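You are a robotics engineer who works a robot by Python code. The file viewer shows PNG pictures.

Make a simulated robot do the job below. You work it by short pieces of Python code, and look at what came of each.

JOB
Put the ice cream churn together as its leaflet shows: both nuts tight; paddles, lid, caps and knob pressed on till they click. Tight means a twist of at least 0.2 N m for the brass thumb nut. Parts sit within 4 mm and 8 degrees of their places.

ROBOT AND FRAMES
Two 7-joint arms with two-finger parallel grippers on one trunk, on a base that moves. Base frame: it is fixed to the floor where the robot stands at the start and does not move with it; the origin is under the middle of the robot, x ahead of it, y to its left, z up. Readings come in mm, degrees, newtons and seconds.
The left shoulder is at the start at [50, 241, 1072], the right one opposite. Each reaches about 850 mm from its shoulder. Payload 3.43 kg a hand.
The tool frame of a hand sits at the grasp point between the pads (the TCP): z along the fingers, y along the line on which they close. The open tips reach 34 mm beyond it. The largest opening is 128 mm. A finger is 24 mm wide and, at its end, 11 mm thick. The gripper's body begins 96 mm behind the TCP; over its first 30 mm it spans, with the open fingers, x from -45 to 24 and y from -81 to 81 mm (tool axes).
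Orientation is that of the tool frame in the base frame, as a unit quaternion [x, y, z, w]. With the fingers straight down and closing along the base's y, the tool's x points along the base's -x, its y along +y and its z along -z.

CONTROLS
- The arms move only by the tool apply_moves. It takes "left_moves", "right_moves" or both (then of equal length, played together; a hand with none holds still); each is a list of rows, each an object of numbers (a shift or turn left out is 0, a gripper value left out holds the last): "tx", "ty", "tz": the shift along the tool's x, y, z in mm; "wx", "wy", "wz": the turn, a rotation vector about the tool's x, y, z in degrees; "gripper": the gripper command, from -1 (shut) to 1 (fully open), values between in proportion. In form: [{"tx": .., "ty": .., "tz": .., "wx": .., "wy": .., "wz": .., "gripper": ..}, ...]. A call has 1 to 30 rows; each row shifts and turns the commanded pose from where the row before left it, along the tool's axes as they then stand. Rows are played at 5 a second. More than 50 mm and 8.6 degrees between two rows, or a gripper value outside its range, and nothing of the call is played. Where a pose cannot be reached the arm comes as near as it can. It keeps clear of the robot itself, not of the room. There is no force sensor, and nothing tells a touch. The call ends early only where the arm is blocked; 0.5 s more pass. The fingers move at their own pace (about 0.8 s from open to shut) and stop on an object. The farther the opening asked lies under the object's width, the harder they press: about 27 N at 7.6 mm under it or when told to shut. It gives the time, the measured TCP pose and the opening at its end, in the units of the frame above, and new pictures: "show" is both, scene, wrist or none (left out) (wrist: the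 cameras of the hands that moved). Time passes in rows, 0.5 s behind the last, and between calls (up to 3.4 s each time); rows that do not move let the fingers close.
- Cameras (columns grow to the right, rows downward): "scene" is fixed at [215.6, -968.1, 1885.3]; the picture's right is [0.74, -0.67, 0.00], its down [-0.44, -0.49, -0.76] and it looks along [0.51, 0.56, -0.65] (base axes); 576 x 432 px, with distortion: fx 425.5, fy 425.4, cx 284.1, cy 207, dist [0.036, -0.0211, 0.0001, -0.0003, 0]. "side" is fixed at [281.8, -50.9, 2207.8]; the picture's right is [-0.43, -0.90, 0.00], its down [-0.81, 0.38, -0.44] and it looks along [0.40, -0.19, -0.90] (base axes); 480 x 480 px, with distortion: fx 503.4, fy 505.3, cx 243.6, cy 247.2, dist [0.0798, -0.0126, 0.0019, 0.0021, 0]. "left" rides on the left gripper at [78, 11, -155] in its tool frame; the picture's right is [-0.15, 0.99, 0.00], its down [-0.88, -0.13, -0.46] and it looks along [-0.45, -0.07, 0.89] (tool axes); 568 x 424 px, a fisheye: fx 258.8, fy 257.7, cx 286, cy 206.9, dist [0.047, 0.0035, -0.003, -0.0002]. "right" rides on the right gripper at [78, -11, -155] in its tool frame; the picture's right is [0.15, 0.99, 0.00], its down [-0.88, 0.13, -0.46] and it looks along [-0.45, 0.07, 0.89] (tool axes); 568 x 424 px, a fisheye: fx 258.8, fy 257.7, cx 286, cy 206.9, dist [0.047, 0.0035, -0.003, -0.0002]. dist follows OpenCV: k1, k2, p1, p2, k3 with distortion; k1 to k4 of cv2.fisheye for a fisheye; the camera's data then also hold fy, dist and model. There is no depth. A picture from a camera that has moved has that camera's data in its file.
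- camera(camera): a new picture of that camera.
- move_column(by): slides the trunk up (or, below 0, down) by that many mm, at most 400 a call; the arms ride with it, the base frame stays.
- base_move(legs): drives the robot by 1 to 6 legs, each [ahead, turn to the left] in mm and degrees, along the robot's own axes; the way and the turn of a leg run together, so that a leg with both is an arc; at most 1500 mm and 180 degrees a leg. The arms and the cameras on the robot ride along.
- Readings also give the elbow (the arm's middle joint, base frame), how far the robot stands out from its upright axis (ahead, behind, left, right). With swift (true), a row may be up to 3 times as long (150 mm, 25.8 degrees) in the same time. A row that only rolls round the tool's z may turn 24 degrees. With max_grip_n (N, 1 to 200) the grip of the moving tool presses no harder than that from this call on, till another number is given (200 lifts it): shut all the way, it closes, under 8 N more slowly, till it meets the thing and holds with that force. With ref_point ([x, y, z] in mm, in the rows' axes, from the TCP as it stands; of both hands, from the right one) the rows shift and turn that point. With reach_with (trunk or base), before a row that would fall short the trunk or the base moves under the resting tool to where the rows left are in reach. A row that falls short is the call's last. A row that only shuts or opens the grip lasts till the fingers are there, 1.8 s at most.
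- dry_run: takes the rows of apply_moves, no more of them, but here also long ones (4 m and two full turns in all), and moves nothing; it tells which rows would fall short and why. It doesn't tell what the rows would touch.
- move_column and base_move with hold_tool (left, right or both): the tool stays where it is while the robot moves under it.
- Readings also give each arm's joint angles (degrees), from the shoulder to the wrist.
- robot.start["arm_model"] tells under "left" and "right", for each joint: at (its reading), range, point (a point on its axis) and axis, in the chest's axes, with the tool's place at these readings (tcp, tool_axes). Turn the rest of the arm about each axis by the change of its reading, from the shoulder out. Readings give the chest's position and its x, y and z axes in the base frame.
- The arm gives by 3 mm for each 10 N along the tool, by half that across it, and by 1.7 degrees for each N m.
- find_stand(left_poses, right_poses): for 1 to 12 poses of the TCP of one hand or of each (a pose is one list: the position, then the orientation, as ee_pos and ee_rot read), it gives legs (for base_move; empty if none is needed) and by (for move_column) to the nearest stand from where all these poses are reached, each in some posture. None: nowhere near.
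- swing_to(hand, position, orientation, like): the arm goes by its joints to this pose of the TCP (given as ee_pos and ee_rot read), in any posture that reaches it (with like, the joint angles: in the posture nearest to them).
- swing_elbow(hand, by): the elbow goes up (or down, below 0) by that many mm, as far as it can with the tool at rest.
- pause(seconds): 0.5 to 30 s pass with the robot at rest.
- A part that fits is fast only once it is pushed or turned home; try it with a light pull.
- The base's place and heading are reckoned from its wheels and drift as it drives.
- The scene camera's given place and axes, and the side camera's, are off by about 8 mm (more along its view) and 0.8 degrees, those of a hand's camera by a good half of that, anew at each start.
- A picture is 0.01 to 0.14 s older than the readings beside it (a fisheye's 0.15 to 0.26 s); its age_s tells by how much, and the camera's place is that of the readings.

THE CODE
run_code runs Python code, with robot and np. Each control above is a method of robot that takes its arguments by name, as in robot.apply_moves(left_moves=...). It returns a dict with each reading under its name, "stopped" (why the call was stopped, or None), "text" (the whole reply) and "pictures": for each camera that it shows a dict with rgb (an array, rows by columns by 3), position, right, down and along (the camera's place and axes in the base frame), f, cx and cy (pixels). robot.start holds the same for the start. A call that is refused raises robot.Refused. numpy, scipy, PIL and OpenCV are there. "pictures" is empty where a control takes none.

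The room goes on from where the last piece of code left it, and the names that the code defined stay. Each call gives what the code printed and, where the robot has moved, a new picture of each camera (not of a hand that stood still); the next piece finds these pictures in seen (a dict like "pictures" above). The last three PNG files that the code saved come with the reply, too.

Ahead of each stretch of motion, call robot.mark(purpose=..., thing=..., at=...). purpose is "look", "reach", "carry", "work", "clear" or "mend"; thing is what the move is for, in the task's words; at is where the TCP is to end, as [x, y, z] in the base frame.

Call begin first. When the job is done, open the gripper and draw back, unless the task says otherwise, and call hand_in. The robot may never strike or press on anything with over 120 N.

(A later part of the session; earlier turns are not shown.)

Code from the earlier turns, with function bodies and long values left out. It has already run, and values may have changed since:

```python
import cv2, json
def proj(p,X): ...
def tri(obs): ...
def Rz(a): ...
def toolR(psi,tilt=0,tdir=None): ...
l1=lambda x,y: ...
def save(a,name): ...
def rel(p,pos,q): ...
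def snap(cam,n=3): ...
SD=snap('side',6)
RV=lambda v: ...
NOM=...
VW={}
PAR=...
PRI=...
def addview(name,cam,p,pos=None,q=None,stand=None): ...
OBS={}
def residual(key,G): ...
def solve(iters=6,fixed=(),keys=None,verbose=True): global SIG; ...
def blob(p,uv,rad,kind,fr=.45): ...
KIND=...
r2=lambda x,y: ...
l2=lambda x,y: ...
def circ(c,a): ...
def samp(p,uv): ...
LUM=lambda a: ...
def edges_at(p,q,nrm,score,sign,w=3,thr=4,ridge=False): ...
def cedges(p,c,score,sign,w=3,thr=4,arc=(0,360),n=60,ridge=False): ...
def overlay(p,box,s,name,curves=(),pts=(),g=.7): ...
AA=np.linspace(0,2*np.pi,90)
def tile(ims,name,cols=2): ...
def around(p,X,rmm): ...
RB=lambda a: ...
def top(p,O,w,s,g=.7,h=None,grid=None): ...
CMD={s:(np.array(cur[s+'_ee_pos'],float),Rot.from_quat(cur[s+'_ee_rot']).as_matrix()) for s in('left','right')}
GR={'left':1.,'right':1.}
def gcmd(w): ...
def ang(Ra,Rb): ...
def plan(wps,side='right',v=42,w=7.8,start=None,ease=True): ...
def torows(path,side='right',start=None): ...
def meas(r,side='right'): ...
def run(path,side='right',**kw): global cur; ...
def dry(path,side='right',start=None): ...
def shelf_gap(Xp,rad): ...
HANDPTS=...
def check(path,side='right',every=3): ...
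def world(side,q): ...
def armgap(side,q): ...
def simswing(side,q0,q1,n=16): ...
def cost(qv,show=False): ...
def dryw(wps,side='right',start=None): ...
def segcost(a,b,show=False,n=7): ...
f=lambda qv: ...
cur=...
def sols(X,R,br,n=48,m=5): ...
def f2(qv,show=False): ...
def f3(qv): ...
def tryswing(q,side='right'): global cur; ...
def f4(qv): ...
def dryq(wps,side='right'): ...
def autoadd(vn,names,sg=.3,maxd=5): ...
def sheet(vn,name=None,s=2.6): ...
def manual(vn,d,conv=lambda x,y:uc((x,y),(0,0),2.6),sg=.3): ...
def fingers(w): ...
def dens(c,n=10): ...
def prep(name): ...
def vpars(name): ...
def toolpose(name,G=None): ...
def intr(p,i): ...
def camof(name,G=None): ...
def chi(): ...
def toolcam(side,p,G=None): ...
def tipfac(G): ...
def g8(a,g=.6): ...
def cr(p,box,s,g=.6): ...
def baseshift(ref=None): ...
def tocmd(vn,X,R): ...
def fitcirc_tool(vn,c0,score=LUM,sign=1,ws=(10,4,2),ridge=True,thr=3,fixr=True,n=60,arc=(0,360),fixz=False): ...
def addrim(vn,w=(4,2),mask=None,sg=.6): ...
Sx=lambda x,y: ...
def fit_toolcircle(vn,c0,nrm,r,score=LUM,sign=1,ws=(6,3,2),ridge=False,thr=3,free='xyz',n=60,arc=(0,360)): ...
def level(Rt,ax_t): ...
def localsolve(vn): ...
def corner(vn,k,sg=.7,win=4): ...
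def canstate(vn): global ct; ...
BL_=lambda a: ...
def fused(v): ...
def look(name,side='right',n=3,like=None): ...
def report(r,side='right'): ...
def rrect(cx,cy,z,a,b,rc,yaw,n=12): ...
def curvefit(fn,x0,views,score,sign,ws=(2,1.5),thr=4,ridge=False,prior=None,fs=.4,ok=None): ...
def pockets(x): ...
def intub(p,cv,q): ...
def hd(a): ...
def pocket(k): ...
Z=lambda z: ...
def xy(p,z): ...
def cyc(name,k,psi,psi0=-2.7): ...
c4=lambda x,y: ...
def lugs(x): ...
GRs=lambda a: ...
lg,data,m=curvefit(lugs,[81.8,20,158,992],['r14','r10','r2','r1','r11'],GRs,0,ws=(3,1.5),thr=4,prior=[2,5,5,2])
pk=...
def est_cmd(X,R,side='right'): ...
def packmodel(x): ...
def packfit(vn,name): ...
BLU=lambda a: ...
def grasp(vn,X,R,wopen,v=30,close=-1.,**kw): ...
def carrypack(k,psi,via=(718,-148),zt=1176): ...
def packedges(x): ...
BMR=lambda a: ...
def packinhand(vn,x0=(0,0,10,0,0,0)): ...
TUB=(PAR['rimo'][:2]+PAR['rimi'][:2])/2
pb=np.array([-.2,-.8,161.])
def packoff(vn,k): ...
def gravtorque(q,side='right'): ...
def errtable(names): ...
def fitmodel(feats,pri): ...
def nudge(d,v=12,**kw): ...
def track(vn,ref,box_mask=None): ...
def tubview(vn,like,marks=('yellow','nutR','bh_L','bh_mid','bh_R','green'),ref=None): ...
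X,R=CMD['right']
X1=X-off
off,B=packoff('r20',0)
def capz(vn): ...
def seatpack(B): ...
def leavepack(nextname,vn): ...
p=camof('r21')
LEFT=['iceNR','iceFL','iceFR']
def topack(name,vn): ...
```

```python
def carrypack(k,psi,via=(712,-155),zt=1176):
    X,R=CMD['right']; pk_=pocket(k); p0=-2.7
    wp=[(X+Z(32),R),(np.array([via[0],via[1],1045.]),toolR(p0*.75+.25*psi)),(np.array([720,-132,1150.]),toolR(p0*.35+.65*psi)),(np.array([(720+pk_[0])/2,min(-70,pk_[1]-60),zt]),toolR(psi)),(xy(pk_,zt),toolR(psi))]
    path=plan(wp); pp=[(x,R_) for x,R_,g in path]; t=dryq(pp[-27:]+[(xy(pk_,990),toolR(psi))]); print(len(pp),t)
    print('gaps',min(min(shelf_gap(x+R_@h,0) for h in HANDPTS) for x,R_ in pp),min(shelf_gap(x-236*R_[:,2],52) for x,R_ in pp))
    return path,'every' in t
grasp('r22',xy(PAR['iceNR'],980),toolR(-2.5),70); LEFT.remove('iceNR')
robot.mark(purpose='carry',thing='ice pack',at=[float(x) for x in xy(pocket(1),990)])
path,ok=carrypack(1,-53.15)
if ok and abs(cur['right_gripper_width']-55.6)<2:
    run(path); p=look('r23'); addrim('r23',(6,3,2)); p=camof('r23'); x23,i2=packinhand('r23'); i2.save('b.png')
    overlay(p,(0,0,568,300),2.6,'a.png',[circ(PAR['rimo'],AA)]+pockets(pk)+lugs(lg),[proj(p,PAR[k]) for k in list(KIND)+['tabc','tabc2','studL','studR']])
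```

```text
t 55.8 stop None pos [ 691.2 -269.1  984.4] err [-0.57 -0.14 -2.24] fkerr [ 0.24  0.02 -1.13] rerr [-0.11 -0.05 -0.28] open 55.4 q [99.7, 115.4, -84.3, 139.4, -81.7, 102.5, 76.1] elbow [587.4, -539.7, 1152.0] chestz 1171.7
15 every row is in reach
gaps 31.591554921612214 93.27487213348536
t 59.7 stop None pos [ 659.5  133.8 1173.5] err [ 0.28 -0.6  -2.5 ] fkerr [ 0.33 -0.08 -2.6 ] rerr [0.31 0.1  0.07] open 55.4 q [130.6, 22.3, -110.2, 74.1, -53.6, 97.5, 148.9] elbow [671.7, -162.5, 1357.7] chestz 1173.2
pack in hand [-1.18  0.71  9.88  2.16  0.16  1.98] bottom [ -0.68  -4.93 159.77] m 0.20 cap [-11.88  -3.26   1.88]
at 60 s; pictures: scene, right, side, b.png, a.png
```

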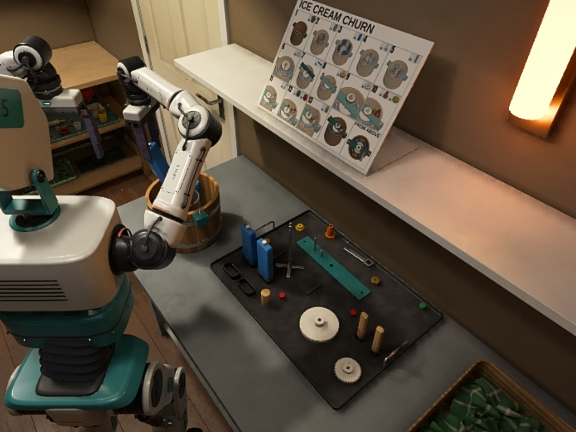

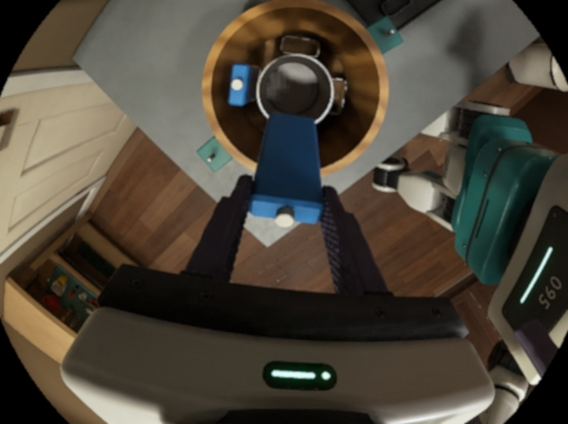

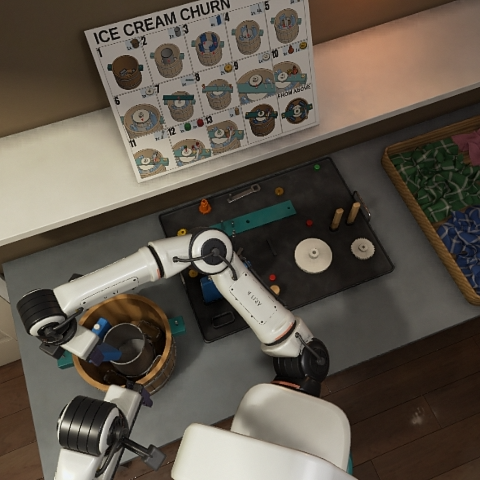

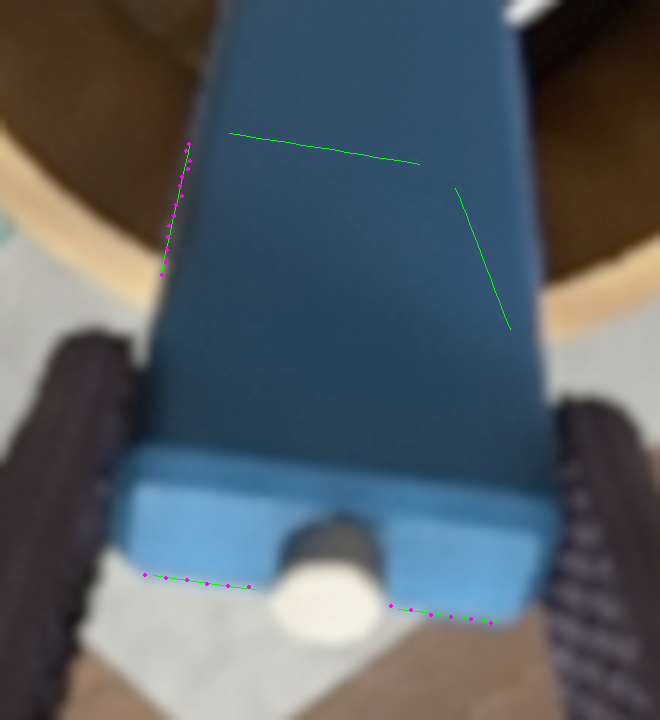

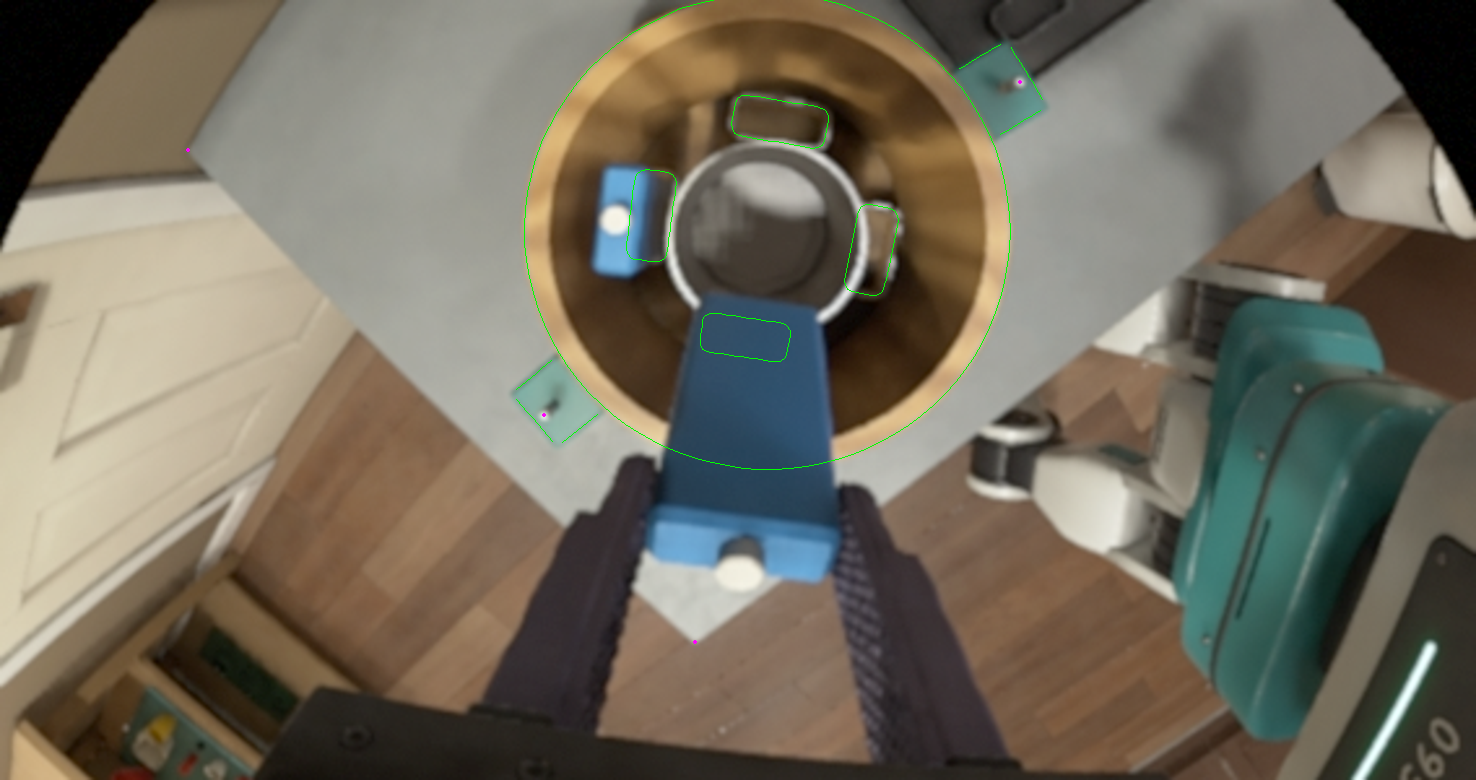

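```python
def packinhand(vn,x0=(0,0,10,0,0,0),pri=(2,.7,1.5,2,2,.7),ws=(3,1.5),box=(230,100,340,240)):
    p=toolcam('right',VW[vn]['p']); x,data,m=curvefit(packedges,np.array(x0,float),[p],BMR,0,ws=ws,thr=3,prior=list(pri))
    R=RV(x[3:6]); print('pack in hand',x,'bottom',x[:3]+R@[0,0,150],'m %.2f'%m)
    return x,overlay(p,box,6,None,packedges(x)+[x[:3]+circ([0,0,-10.5,7],AA)@R.T,x[:3]+rrect(0,0,0,9,25.5,2,0)@R.T],[d[3][d[2]] for d in data])
x23,i2=packinhand('r23',(-3.5,-.6,11,0,14,0),(3,.7,3,2,4,.7),(5,2,1.5)); i2.save('b.png')
for k,xy_ in dict(tabc=(695,643),tabc2=(187,150),studL=(544,415),studR=(1020,82)).items(): OBS[('r23',k)]=(Sx(*xy_),.7)
localsolve('r23'); print(PAR['n_r23'],[(k,np.round(residual(('r23',k),PAR)*.7,1)) for k in('tabc','tabc2','studL','studR')])
SD23=snap('side',4); a=SD['rgb'].astype(np.float32).mean(2); b=SD23['rgb'].astype(np.float32).mean(2); print(cv2.phaseCorrelate(a[305:345,160:200].copy(),b[305:345,160:200].copy()))
```

```text
pack in hand [-3.14 -0.48  9.56 -0.18 16.48  0.32] bottom [ 39.41   0.1  153.39] m 0.13
[-0.2   0.82  1.71 -0.15  0.06  0.  ] [('tabc', array([-0.1, -0.3])), ('tabc2', array([0.2, 0. ])), ('studL', array([ 0.2, -0. ])), ('studR', array([ 0. , -0.1]))]
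((0.007367828857766767, 0.10312684055903176), 0.555029959231615)
at 60 s; pictures: b.png
```

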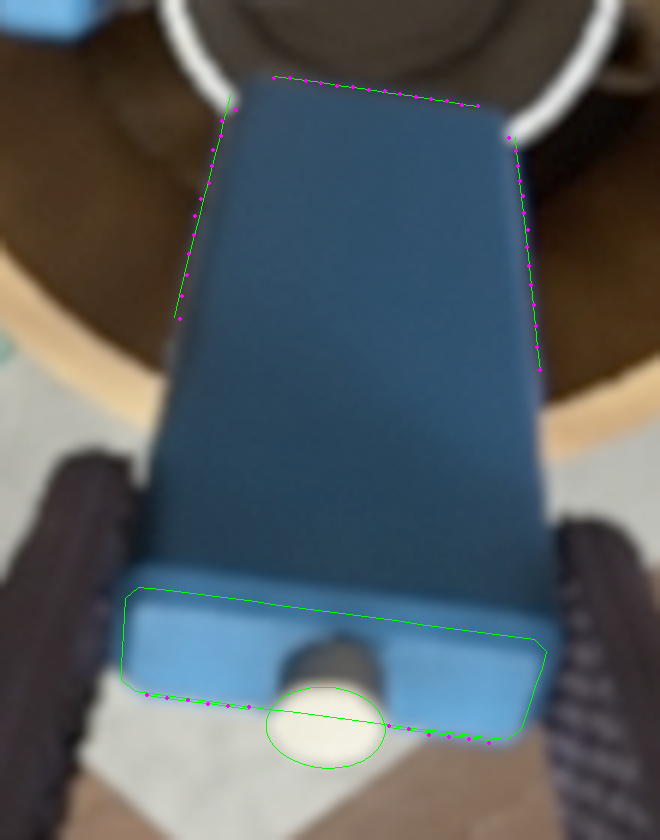

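```python
robot.mark(purpose='carry',thing='ice pack',at=[float(x) for x in xy(pocket(1),988)])
def lowerpack(vn,x,k,psi,zb=868):
    global pb
    Rp=RV(x[3:6]); pb=x[:3]+Rp@[0,0,150]; Rn=toolR(psi)@Rp.T; Xn=xy(pocket(k),zb)-Rn@pb; Xc,Rc=tocmd(vn,Xn,Rn)
    path=plan([(Xc+Z(1012-zb),Rc),(Xc,Rc)],v=40) if ang(Rc,CMD['right'][1])>3 else plan([(Xc+Z(110),Rc),(Xc,Rc)],v=40)
    if 'every' in dry(path)['text']: run(path)
lowerpack('r23',x23,1,-53.15); p=tubview('r24','r23',marks=()); off,B=packoff('r24',1)
overlay(p,(0,0,568,300),2.6,'a.png',[circ(PAR['rimo'],AA)]+pockets(pk)+lugs(lg),[proj(p,PAR[k]) for k in ['tabc','tabc2','studL','studR']])
```

```text
7 rows; every row is in reach
t 61.5 stop None pos [ 661.   130.7 1028.9] err [ 0.23  1.54 -0.57] fkerr [-0.86  1.64  0.18] rerr [ 0.08  0.18 -0.22] open 55.4 q [118.8, 39.7, -113.7, 97.6, -61.6, 68.2, 152.0] elbow [733.9, -223.5, 1286.8] chestz 1171.8
tool [ 661.92  129.82 1033.74] n [ 1.34 -0.69  6.61 -0.31  0.07 -0.  ] bottom z 875.4 radial -0.43 tangential -0.23 rot err [13.11  9.46 -0.05] psi -52.95
at 61 s; pictures: scene, right, side, a.png
```

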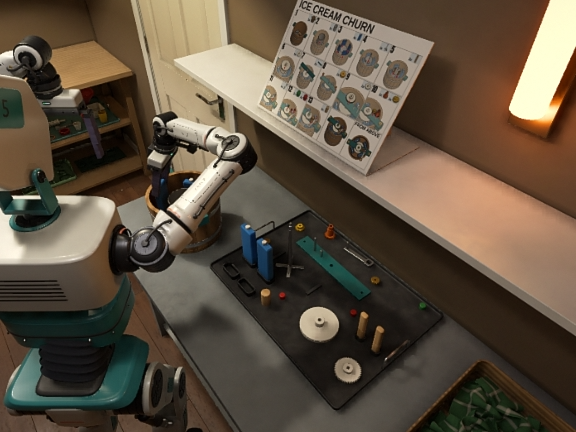

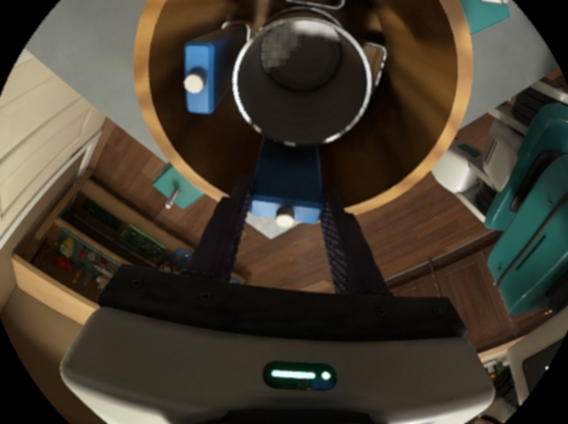

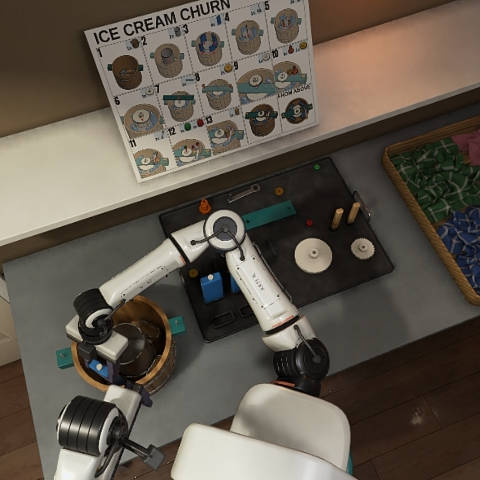

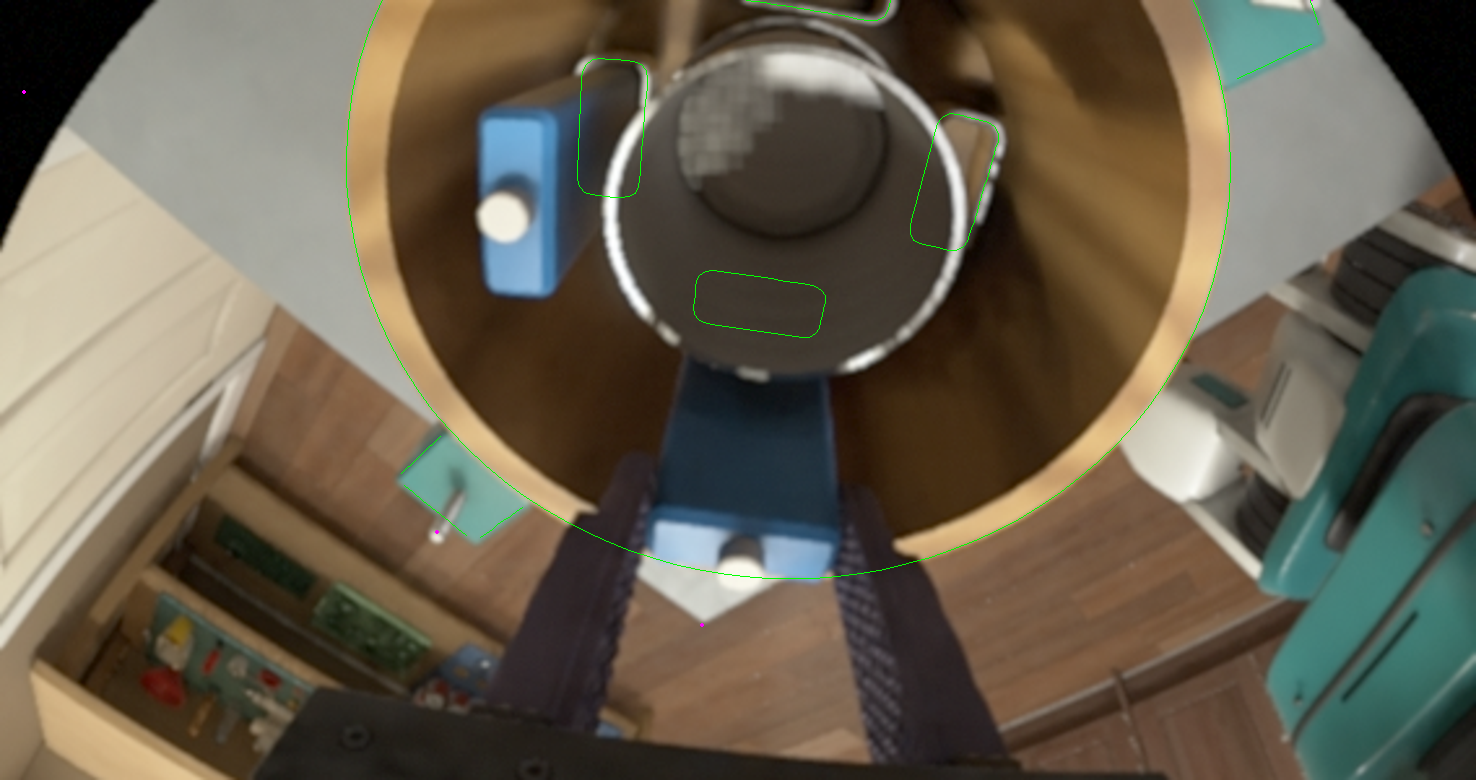

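```python
PAR['cano']=np.r_[TUB,965.5,52.8]; PAR['cani']=np.r_[TUB,965.5,49.]
def addcan(vn,ws=(3,1.5)):
    for w in ws:
        p=camof(vn)
        for k,s in(('cano',-1),('cani',1)):
            e=cedges(p,PAR[k],BL_,s,w=w,thr=12,n=48)
            if len(e)>8: OBS[(vn,k)]=(e,.6)
for vn in('r14','r15','r18','r21','r23','r24'): addcan(vn)
OBS[('r24','tabc')]=(Sx(704,622),.7); OBS[('r24','studL')]=(Sx(437,536),.7)
PAR['cap0']=xy(pocket(0),987); KIND['cap0']=('white',8)
for vn in('r21','r23','r24'): autoadd(vn,['cap0'])
import time; t0=time.time(); solve(3); print(time.time()-t0)
TUB=(PAR['rimo'][:2]+PAR['rimi'][:2])/2
print(PAR['cano'],PAR['cani'],PAR['rimo'],PAR['rimi'],PAR['cap0'],PAR['studL'],PAR['studR']); off,B=packoff('r24',1)
for k in VW:
    if k[0]=='r' and int(k[1:])>13: print(k,toolpose(k)[0]-VW[k]['X'])
```

```text
c_side [-3.36 -4.53  0.04  0.02  0.42  0.57] +- [2.6  2.7  2.43 0.11 0.11 0.16]
c_scene [12.59 -7.95  1.83 -0.26  0.3   0.29] +- [3.36 2.46 2.74 0.11 0.12 0.17]
he_right [ 8.58 -1.32 -3.52  0.04 -0.33  0.19] +- [0.46 0.58 0.8  0.13 0.12 0.22]
st1 [-1.36 -1.32 -0.62] +- [1.43 1.76 0.2 ]
he_left [ 1.22 -1.49 -1.99 -0.09  0.01 -0.1 ] +- [2.63 2.49 2.61 0.4  0.38 0.39]
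st0 [-3.76 -4.08  0.47] +- [3.45 3.64 0.36]
rms px 0.3313456323200202 worst [(('r17', 'bh_R'), 3.57), (('l2', 'tabc'), 1.2), (('scene', 'tabc2'), 1.16), (('l2', 'studL'), 1.14), (('r3', 'tabc2'), 0.89), (('r18', 'cano'), 0.89), (('r3', 'rimi'), 0.77), (('r6', 'nutR'), 0.72)]
14.280888080596924
[703.86  74.05 969.58  52.38] [704.09  73.98 969.73  48.37] [704.23  73.15 995.11 120.19] [704.41  73.23 995.47 107.47] [764.26 118.74 991.19] [ 724.06  209.76 1016.89] [ 684.42  -63.93 1016.43]
tool [ 661.66  129.42 1034.07] n [ 0.73 -1.36  5.43 -0.28  0.04 -0.12] bottom z 875.8 radial 0.11 tangential -0.64 rot err [13.26  9.37 -0.07] psi -53.15
r14 [ 1.1  -0.58 -2.63]
r15 [ 1.92 -1.65 -1.69]
r16 [ 2.17 -0.86 -3.55]
r17 [ 0.45 -2.84 -1.86]
r18 [ 2.29  0.66 -0.44]
r19 [ 0.77  0.78 -0.18]
r20 [ 0.83  0.49 -1.59]
r21 [ 1.12  0.26 -2.38]
r22 [ 1.85 -1.66 -2.74]
r23 [ 1.04 -0.28 -0.93]
r24 [ 1.28 -1.58  4.61]
at 61 s; pictures: none, as the robot has not moved
```

```python
def flow(a,b,boxes):
    a=a['rgb'].astype(np.float32).mean(2); b=b['rgb'].astype(np.float32).mean(2)
    return [np.round(cv2.phaseCorrelate(a[y0:y1,x0:x1].copy(),b[y0:y1,x0:x1].copy(),cv2.createHanningWindow((x1-x0,y1-y0),cv2.CV_32F))[0],2) for x0,y0,x1,y1 in boxes]
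bx=[(160,20,240,130),(330,20,480,140),(140,150,220,220)]
pn=snap('right'); print(flow(VW['r24']['p'],pn,bx),flow(VW['r24']['p'],seen['right'],bx)); print(pn['position'],VW['r24']['p']['position'],pn['age_s'])
print(robot.camera(camera='right')['text'])
```

```text
[array([0.01, 0.02]), array([ 0.03, -0.03]), array([ 0.1, -0. ])] [array([-0.05, -0.06]), array([ 0.03, -0.04]), array([-0.04,  0.06])]
[ 738.9   42.  1156.4] [ 738.9   42.  1156.4] 0.225
taken
at 61 s; pictures: none, as the robot has not moved
```

```python
cur=robot.pause(seconds=0.5); report(cur); pn=snap('right'); print(flow(VW['r24']['p'],pn,bx)); print(pn['position'])
```

```text
t 62.0 stop None pos [ 661.1  130.4 1029.2] err [ 0.33  1.24 -0.27] fkerr [-0.17  1.13  0.19] rerr [ 0.12  0.04 -0.35] open 55.4 q [118.8, 39.7, -113.7, 97.5, -61.6, 68.4, 152.0] elbow [733.9, -223.5, 1286.8] chestz 1171.8
[array([-3.4 ,  2.59]), array([1.81, 0.74]), array([-2.85,  4.55])]
[ 739.    41.8 1156.8]
at 62 s; pictures: scene, side
```

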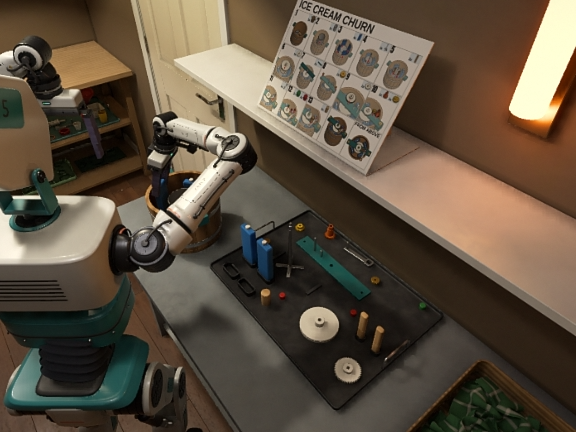

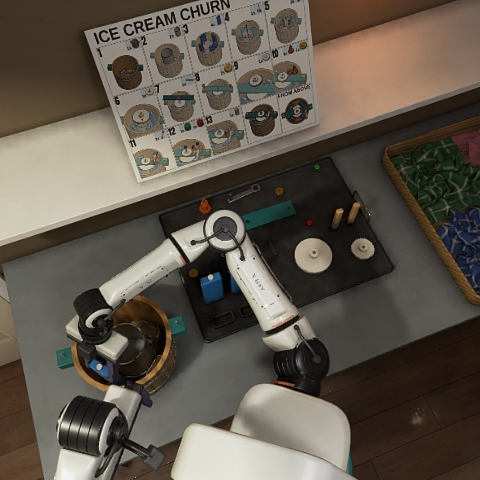

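```python
TIGHT=np.array([.7,.7,.7,.1,.1,.1]); LOOSE=np.array([3,3,3,.6,.6,1.])
def look(name,side='right',n=3,like=None):
    p=snap(side,n); v=addview(name,side,p,cur[side+'_ee_pos'],cur[side+'_ee_rot']); v['q']=np.array(cur[side+'_joint angles']); v['w']=cur[side+'_gripper_width']; v['cur']={k:x for k,x in cur.items() if k!='pictures'}
    v['cmd']=(CMD[side][0].copy(),CMD[side][1].copy()); v['X0']=v['X'].copy(); v['X']=fused(v); PRI['n_'+name]=TIGHT.copy(); return camof(name)
def run(path,side='right',settle=2,**kw):
    global cur
    path=list(path)+[path[-1]]*settle
    for i in range(0,len(path),30):
        seg=path[i:i+30]; r=robot.apply_moves(**{side+'_moves':torows(seg,side)},**kw); cur=r
        CMD[side]=(seg[-1][0].copy(),seg[-1][1].copy()); GR[side]=seg[-1][2]
        if r['stopped']:
            print('STOPPED:',r['text']); report(r,side); CMD[side]=meas(r,side); raise RuntimeError('stopped')
    report(r,side); return r
def vpars(name):
    v=VW[name]; c=v['cam']
    if c in NOM: return ['he_'+c,'n_'+name,'in_'+c]+([v['stand']] if v['stand'] else [])
    return ['c_'+c]
for s in('right','left'):
    for k in('jo_','jg_'): PAR[k+s]=np.zeros(7)
for k in VW:
    if VW[k]['cam'] in NOM: PRI['n_'+k]=(TIGHT if k in('r0','l0','r2','l2','r16','r13','r9') else TIGHT*1.6 if k in('r19','r20','r12') else LOOSE).copy()
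del OBS[('r17','bh_R')]
look('r25'); addrim('r25',(6,3,2)); addcan('r25'); autoadd('r25',['cap0']); p=camof('r25')
solve(5); TUB=(PAR['rimo'][:2]+PAR['rimi'][:2])/2
for k in VW:
    if k[0] in'rl': print(k,PAR['n_'+k])
print(PAR['in_right'],PAR['cano'],PAR['rimo'],PAR['rimi'],PAR['tabc'],PAR['bh_R'],PAR['iceFL']); off,B=packoff('r25',1)
```

```text
c_side [-4.75 -2.34  1.63  0.02  0.4   0.37] +- [2.4  2.4  2.1  0.1  0.11 0.09]
c_scene [ 8.74 -6.09  2.89 -0.23  0.29  0.12] +- [2.97 2.46 2.64 0.1  0.11 0.11]
he_right [ 8.72 -1.9  -3.53 -0.07 -0.34  0.03] +- [0.4  0.36 0.73 0.1  0.1  0.1 ]
st1 [-1.19 -2.47 -0.34] +- [2.03 2.35 0.29]
he_left [ 1.48  0.26 -3.65 -0.19 -0.25 -0.05] +- [1.32 1.46 1.64 0.17 0.19 0.15]
st0 [-5.99 -2.31  0.49] +- [1.91 2.5  0.23]
rms px 0.2539901433280461 worst [(('l2', 'tabc'), 1.19), (('l2', 'studL'), 1.16), (('scene', 'tabc2'), 1.11), (('r18', 'cano'), 0.93), (('r3', 'tabc2'), 0.84), (('r3', 'rimi'), 0.76), (('r0', 'tabc'), 0.69), (('r6', 'nutR'), 0.6)]
r0 [-0.05  0.12  0.18  0.07 -0.    0.02]
l0 [-0.   -0.14 -0.1  -0.03  0.01 -0.01]
r1 [-0.34 -1.65 -0.48 -0.03 -0.03 -0.63]
l1 [-0.32  0.26  1.56  0.09  0.08 -0.14]
r2 [-0.19  0.03  0.06 -0.05 -0.01  0.03]
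l2 [-0.12  0.05  0.12  0.04  0.02  0.01]
r3 [-0.92  1.16  0.3   0.07 -0.28 -0.03]
r4 [-1.56  3.06  1.42 -0.2   0.08  1.14]
r5 [-0.78  2.87  1.77 -0.09  0.29  1.63]
r6 [-2.33  4.76  4.67 -0.62  1.21  2.12]
r7 [-4.26 -0.06  0.81 -0.11 -0.07 -0.15]
r8 [-1.96  0.46  1.1  -0.19 -0.05  0.03]
r9 [-0.91 -1.33  1.27  0.    0.    0.  ]
r10 [-0.18 -1.54  0.36 -0.41  0.17  0.  ]
r11 [-0.15  0.34  0.69  0.06  0.13 -0.04]
r12 [-0.17 -0.08  1.9   0.07  0.02 -0.  ]
r13 [ 0.21 -0.22  0.37  0.05  0.04 -0.  ]
r14 [ 0.43 -0.05 -1.29 -0.01  0.06  0.02]
r15 [ 0.07 -1.12 -0.28  0.15 -0.05 -0.12]
r16 [ 0.36 -0.29 -1.97  0.07  0.02 -0.06]
r17 [-0.24 -2.24 -0.79 -0.29  0.14  0.13]
r18 [ 1.72  0.9   0.89 -0.35  0.56 -0.01]
r19 [ 0.19  0.98  1.21 -0.03 -0.01  0.03]
r20 [ 0.25  0.69 -0.17 -0.04 -0.06  0.03]
r21 [ 0.59  0.51 -1.09 -0.12  0.02  0.  ]
r22 [-0.33 -1.07 -1.63 -0.13 -0.03 -0.01]
r23 [ 0.27  1.12  0.35 -0.24  0.1   0.05]
r24 [ 0.74 -0.52  6.22 -0.19 -0.01 -0.1 ]
r25 [ 0.19 -0.53 -0.63 -0.    0.04  0.02]
[ 0.25 -0.03 -0.03  0.14 -0.11  0.01] [703.28  74.9  971.58  52.26] [703.61  73.86 996.79 120.19] [703.79  73.94 997.15 107.48] [483.94 373.64 818.25] [ 943.37 -522.72  830.25] [ 770.53 -189.49  982.3 ]
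tool [ 661.02  130.09 1028.98] n [ 0.19 -0.53 -0.63 -0.    0.04  0.02] bottom z 870.7 radial 0.44 tangential -0.94 rot err [13.49  9.28 -0.08] psi -53.48
at 62 s; pictures: none, as the robot has not moved
```

```python
print(tipfac(PAR)*.7)
ZR=(PAR['rimo'][2]+PAR['rimi'][2])/2; pk[3]=ZR-136; lg[3]=ZR-.8
X,R=CMD['right']; X1=X-off
run([(X1+Z(-6),R,-1.),(X1+Z(-12),R,-1.),(X1+Z(-18),R,-1.)]); look('r26'); addrim('r26',(3,2)); addcan('r26'); autoadd('r26',['cap0']); localsolve('r26'); off,B=packoff('r26',1)
print(flow(VW['r25']['p'],VW['r26']['p'],[(256,196,316,228)]))
```

```text
[ 0.93  0.27 -0.01 -0.53 -0.88  0.23 -1.11  1.54]
t 63.0 stop None pos [ 660.   126.8 1010.6] err [-0.28 -1.45 -0.87] fkerr [-0.98 -0.2  -0.35] rerr [ 0.52 -0.17 -0.4 ] open 55.4 q [117.4, 40.5, -114.7, 99.5, -63.7, 65.7, 152.8] elbow [737.7, -226.3, 1277.2] chestz 1171.8
tool [ 660.19  127.88 1010.88] n [ 0.75 -0.31 -0.18 -0.05  0.    0.09] bottom z 852.6 radial -0.40 tangential 0.18 rot err [13.8   9.12 -0.13] psi -53.45
[array([0.15, 0.08])]
at 63 s; pictures: scene, right, side
```

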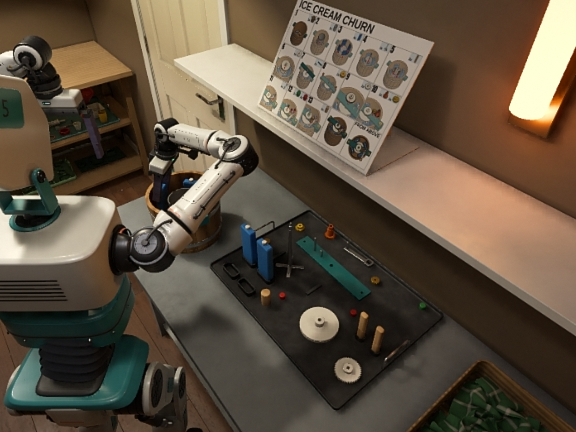

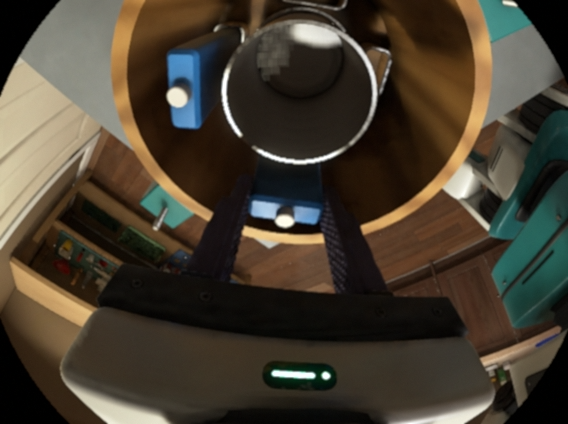

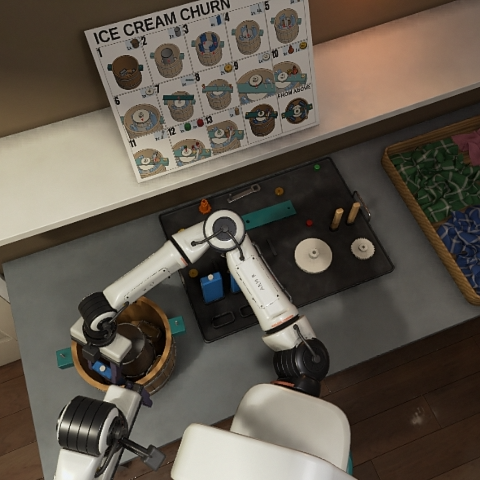

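```python
def seatpack(B):
    X,R=CMD['right']; dz=B[2]-(ZR-165)
    run([(X-Z(dz*.45),R,-1.),(X-Z(dz*.85),R,-1.),(X-Z(dz),R,-1.)],settle=0)
def releasepath(w=64,up=78):
    X,R=CMD['right']; GR['right']=gcmd(w); return [(X,R,gcmd(w))],(X+Z(up),R,w+2)
def topack(name,vn):
    c=PAR[name]; X,R=CMD['right']; robot.mark(purpose='clear',thing='ice pack',at=[float(x) for x in X+Z(78)])
    p0,w0=releasepath(); run(p0+plan([w0],v=45),settle=0)
    robot.mark(purpose='reach',thing='ice pack',at=[float(x) for x in xy(c,985)]); ps=np.degrees(np.arctan2(R[1,0],R[0,0]))
    path=plan([((735,-90,1072),toolR(ps*.3),70),(xy(c,1040),toolR(-2.7),70)])
    if 'every' not in dry(path)['text']: return
    run(path); p=look(vn); print(autoadd(vn,LEFT+['nutL','red1','bh_R','bh_L','bh_mid','yellow'],maxd=4)); localsolve(vn); print(PAR['n_'+vn],toolpose(vn)[0]); sheet(vn,'a.png')
seatpack(B); topack('iceFL','r27')
```

```text
t 63.8 stop None pos [658.5 127.2 994.8] err [-1.78 -1.05  3.99] fkerr [0.02 0.43 2.53] rerr [ 0.23 -0.02 -0.26] open 55.4 q [115.6, 40.3, -115.5, 99.6, -65.1, 64.0, 152.8] elbow [739.3, -220.5, 1271.3] chestz 1172.0
t 65.7 stop None pos [ 663.   128.6 1066.9] err [ 2.72  0.35 -1.91] fkerr [ 2.43 -0.65 -2.73] rerr [ 0.23 -0.02 -0.26] open 66.0 q [122.1, 39.7, -112.1, 95.6, -58.7, 72.7, 151.2] elbow [728.9, -225.6, 1299.2] chestz 1172.3
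10 rows; every row is in reach
t 68.3 stop None pos [ 768.9 -188.3 1039.4] err [-1.63  1.19 -0.6 ] fkerr [-0.74  2.16  0.37] rerr [0.   0.   0.18] open 70.3 q [132.8, 90.4, -111.6, 118.1, -79.9, 108.8, 80.2] elbow [688.4, -460.0, 1176.5] chestz 1171.5
['iceFL', 'iceFR', 'nutL', 'red1', 'bh_R', 'bh_L', 'bh_mid']
[ 0.53 -0.04 -1.09 -0.02  0.15 -0.14] [ 769.75 -187.01 1039.17]
at 68 s; pictures: scene, right, side, a.png
```

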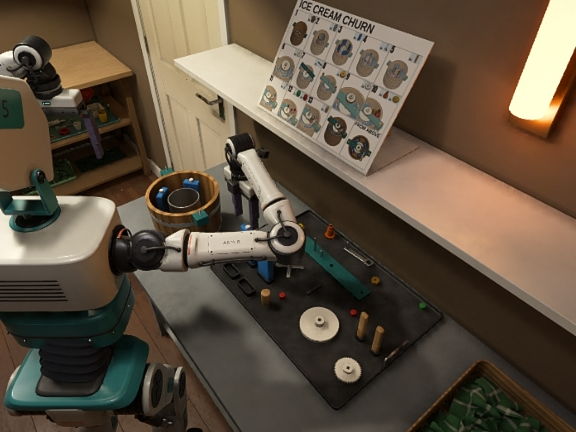

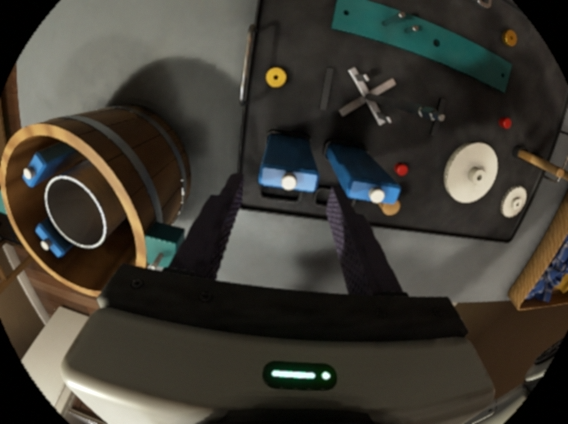

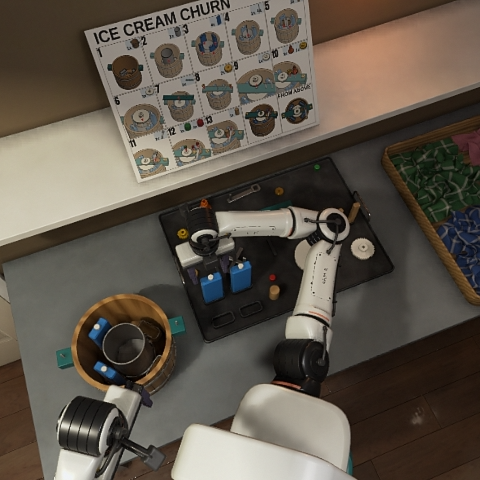

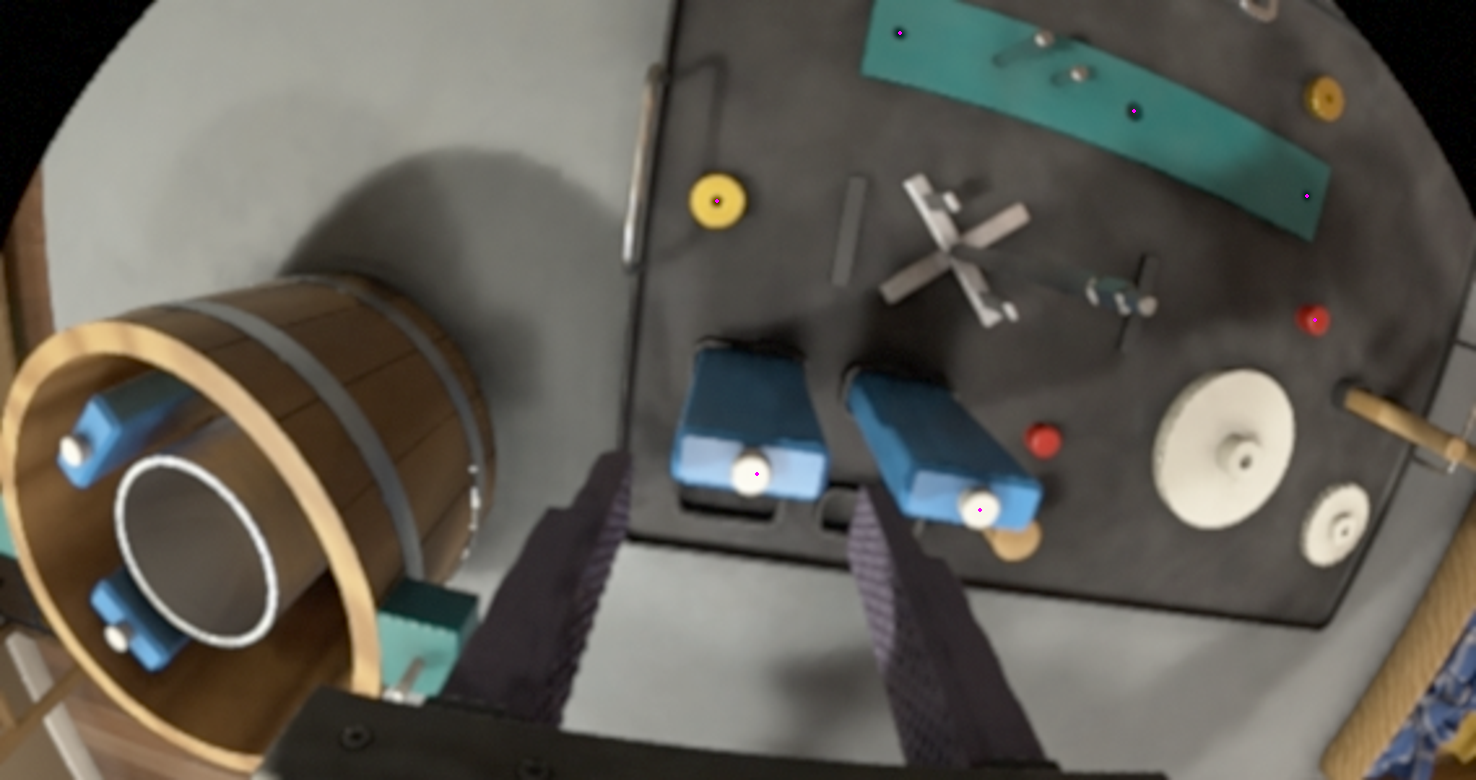

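```python
del OBS[('r27','iceFL')]; addrim('r27',(3,2)); addcan('r27'); localsolve('r27'); p=camof('r27')
sd=camof('side'); sd['rgb']=snap('side',4)['rgb']
for k,uv in((0,Sx(72,449)),(1,Sx(117,636))):
    X=xy(pocket(k),991); a=blob(p,uv,5,'white'); b=blob(sd,proj(sd,X),3,'white'); print(k,tri([(p,a),(sd,b)]),X)
def carrypack(k,psi,via=(735,-160),zt=1192):
    X,R=CMD['right']; pk_=pocket(k); p0=-2.7
    wp=[(X+Z(34),R),(np.array([via[0],via[1],1050.]),toolR(p0*.75+.25*psi)),(np.array([722,-138,1165.]),toolR(p0*.35+.65*psi)),(np.array([722,-85,zt]),toolR(psi)),(xy(pk_,zt-8),toolR(psi))]
    path=plan(wp); pp=[(x,R_) for x,R_,g in path]; t=dryq(pp[-27:]+[(xy(pk_,990),toolR(psi))]); print(len(pp),t)
    print('gaps',min(min(shelf_gap(x+R_@h,0) for h in HANDPTS) for x,R_ in pp),min(shelf_gap(x-236*R_[:,2],52) for x,R_ in pp)); print(np.round([x for x,_ in pp]).tolist())
    return path,'every' in t
grasp('r27',xy(PAR['iceFL'],984),toolR(-2.5),70); LEFT.remove('iceFL')
robot.mark(purpose='carry',thing='ice pack',at=[float(x) for x in xy(pocket(2),993)])
path,ok=carrypack(2,36.85)
if ok and abs(cur['right_gripper_width']-55.6)<2:
    run(path); p=look('r28'); addrim('r28',(4,2)); addcan('r28'); autoadd('r28',['cap0']); localsolve('r28'); x28,i2=packinhand('r28'); i2.save('b.png'); print(PAR['n_r28'])
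```

```text
0 (array([764.24, 118.97, 992.33]), array([0.07, 0.07])) [764.15 119.13 991.  ]
1 (array([658.26, 134.45, 992.35]), array([0.13, 0.13])) [658.47 134.36 991.  ]
t 70.5 stop None pos [ 769.3 -192.4  983.2] err [-1.56 -1.11 -1.02] fkerr [-0.08  0.54 -0.6 ] rerr [0.2  0.07 0.02] open 55.4 q [126.2, 94.3, -114.8, 121.1, -86.4, 100.9, 78.6] elbow [679.2, -473.7, 1162.1] chestz 1171.5
12 every row is in reach
gaps 27.043007502251815 48.71958123771935
[[771.0, -191.0, 1008.0], [755.0, -178.0, 1034.0], [733.0, -158.0, 1056.0], [727.0, -151.0, 1093.0], [724.0, -147.0, 1132.0], [722.0, -137.0, 1167.0], [722.0, -111.0, 1186.0], [721.0, -78.0, 1192.0], [707.0, -42.0, 1191.0], [683.0, -11.0, 1190.0], [656.0, 17.0, 1186.0], [643.0, 29.0, 1184.0]]
t 73.4 stop None pos [ 641.2   27.5 1184.6] err [-2.04 -1.18  0.6 ] fkerr [-0.82 -0.84  0.84] rerr [ 0.18  0.18 -0.02] open 55.4 q [138.6, 39.7, -107.6, 97.5, -51.8, 100.2, 66.9] elbow [697.9, -261.6, 1355.1] chestz 1171.3
pack in hand [-0.36 -0.13  9.19  0.74  0.18  0.7 ] bottom [  0.12  -2.07 159.18] m 0.13
[ 1.48 -0.45 -0.37 -0.04 -0.1  -0.05]
at 73 s; pictures: scene, right, side, b.png
```

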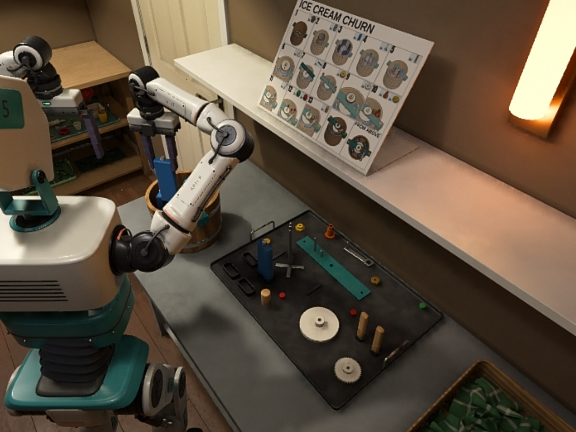

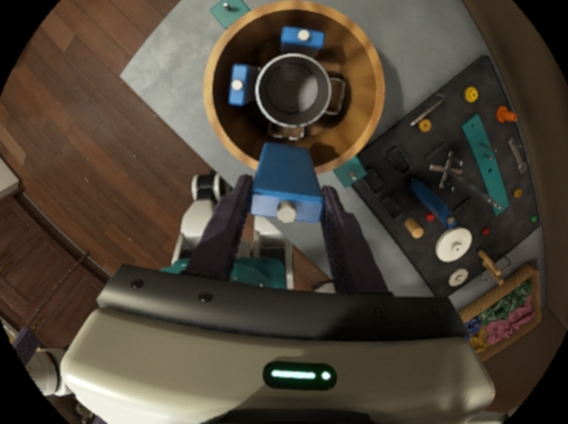

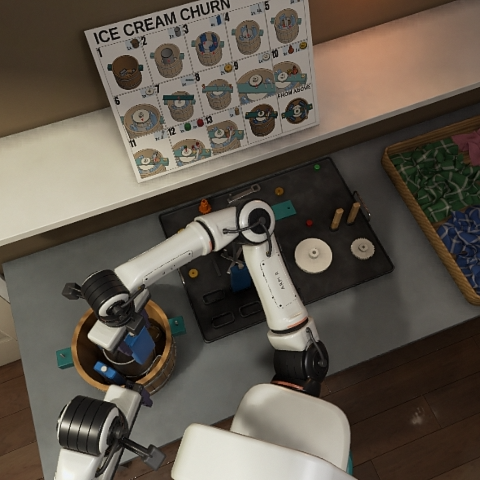

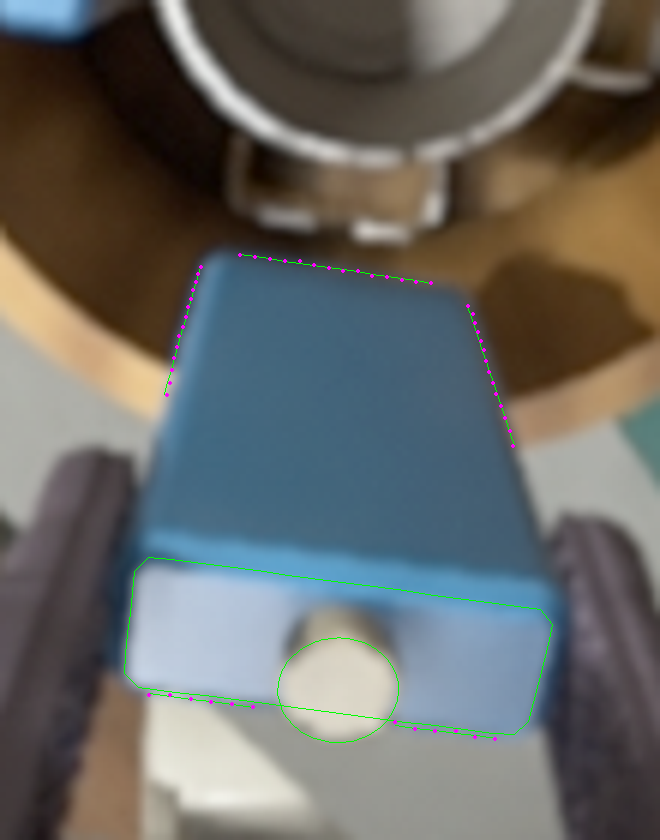

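```python
PAR['cap1']=np.array([658.3,134.4,992.3]); KIND['cap1']=('white',8); CAPS=['cap0','cap1']
def tubview(vn,marks=()):
    look(vn); addrim(vn,(4,2)); addcan(vn); autoadd(vn,list(CAPS)+list(marks),maxd=3); localsolve(vn); return camof(vn)
x28[3]*=.5; x28[5]*=.5
lowerpack('r28',x28,2,36.85,zb=871); p=tubview('r29',['yellow','nutR','bh_L','bh_mid']); off,B=packoff('r29',2); sheet('r29','a.png')
```

```text
5 rows; every row is in reach
t 75.0 stop None pos [ 645.4   29.1 1028.9] err [ 1.83 -0.72 -0.9 ] fkerr [ 0.48 -0.76 -2.45] rerr [-0.02  0.17 -0.36] open 55.4 q [125.4, 44.2, -115.2, 113.4, -66.6, 82.0, 73.2] elbow [729.1, -253.5, 1301.6] chestz 1171.7
tool [ 644.53   29.52 1027.62] n [ 0.15  0.34 -0.52 -0.03  0.09  0.01] bottom z 868.4 radial -0.50 tangential 0.11 rot err [-0.57  0.09  0.  ] psi 36.91
at 75 s; pictures: scene, right, side, a.png
```

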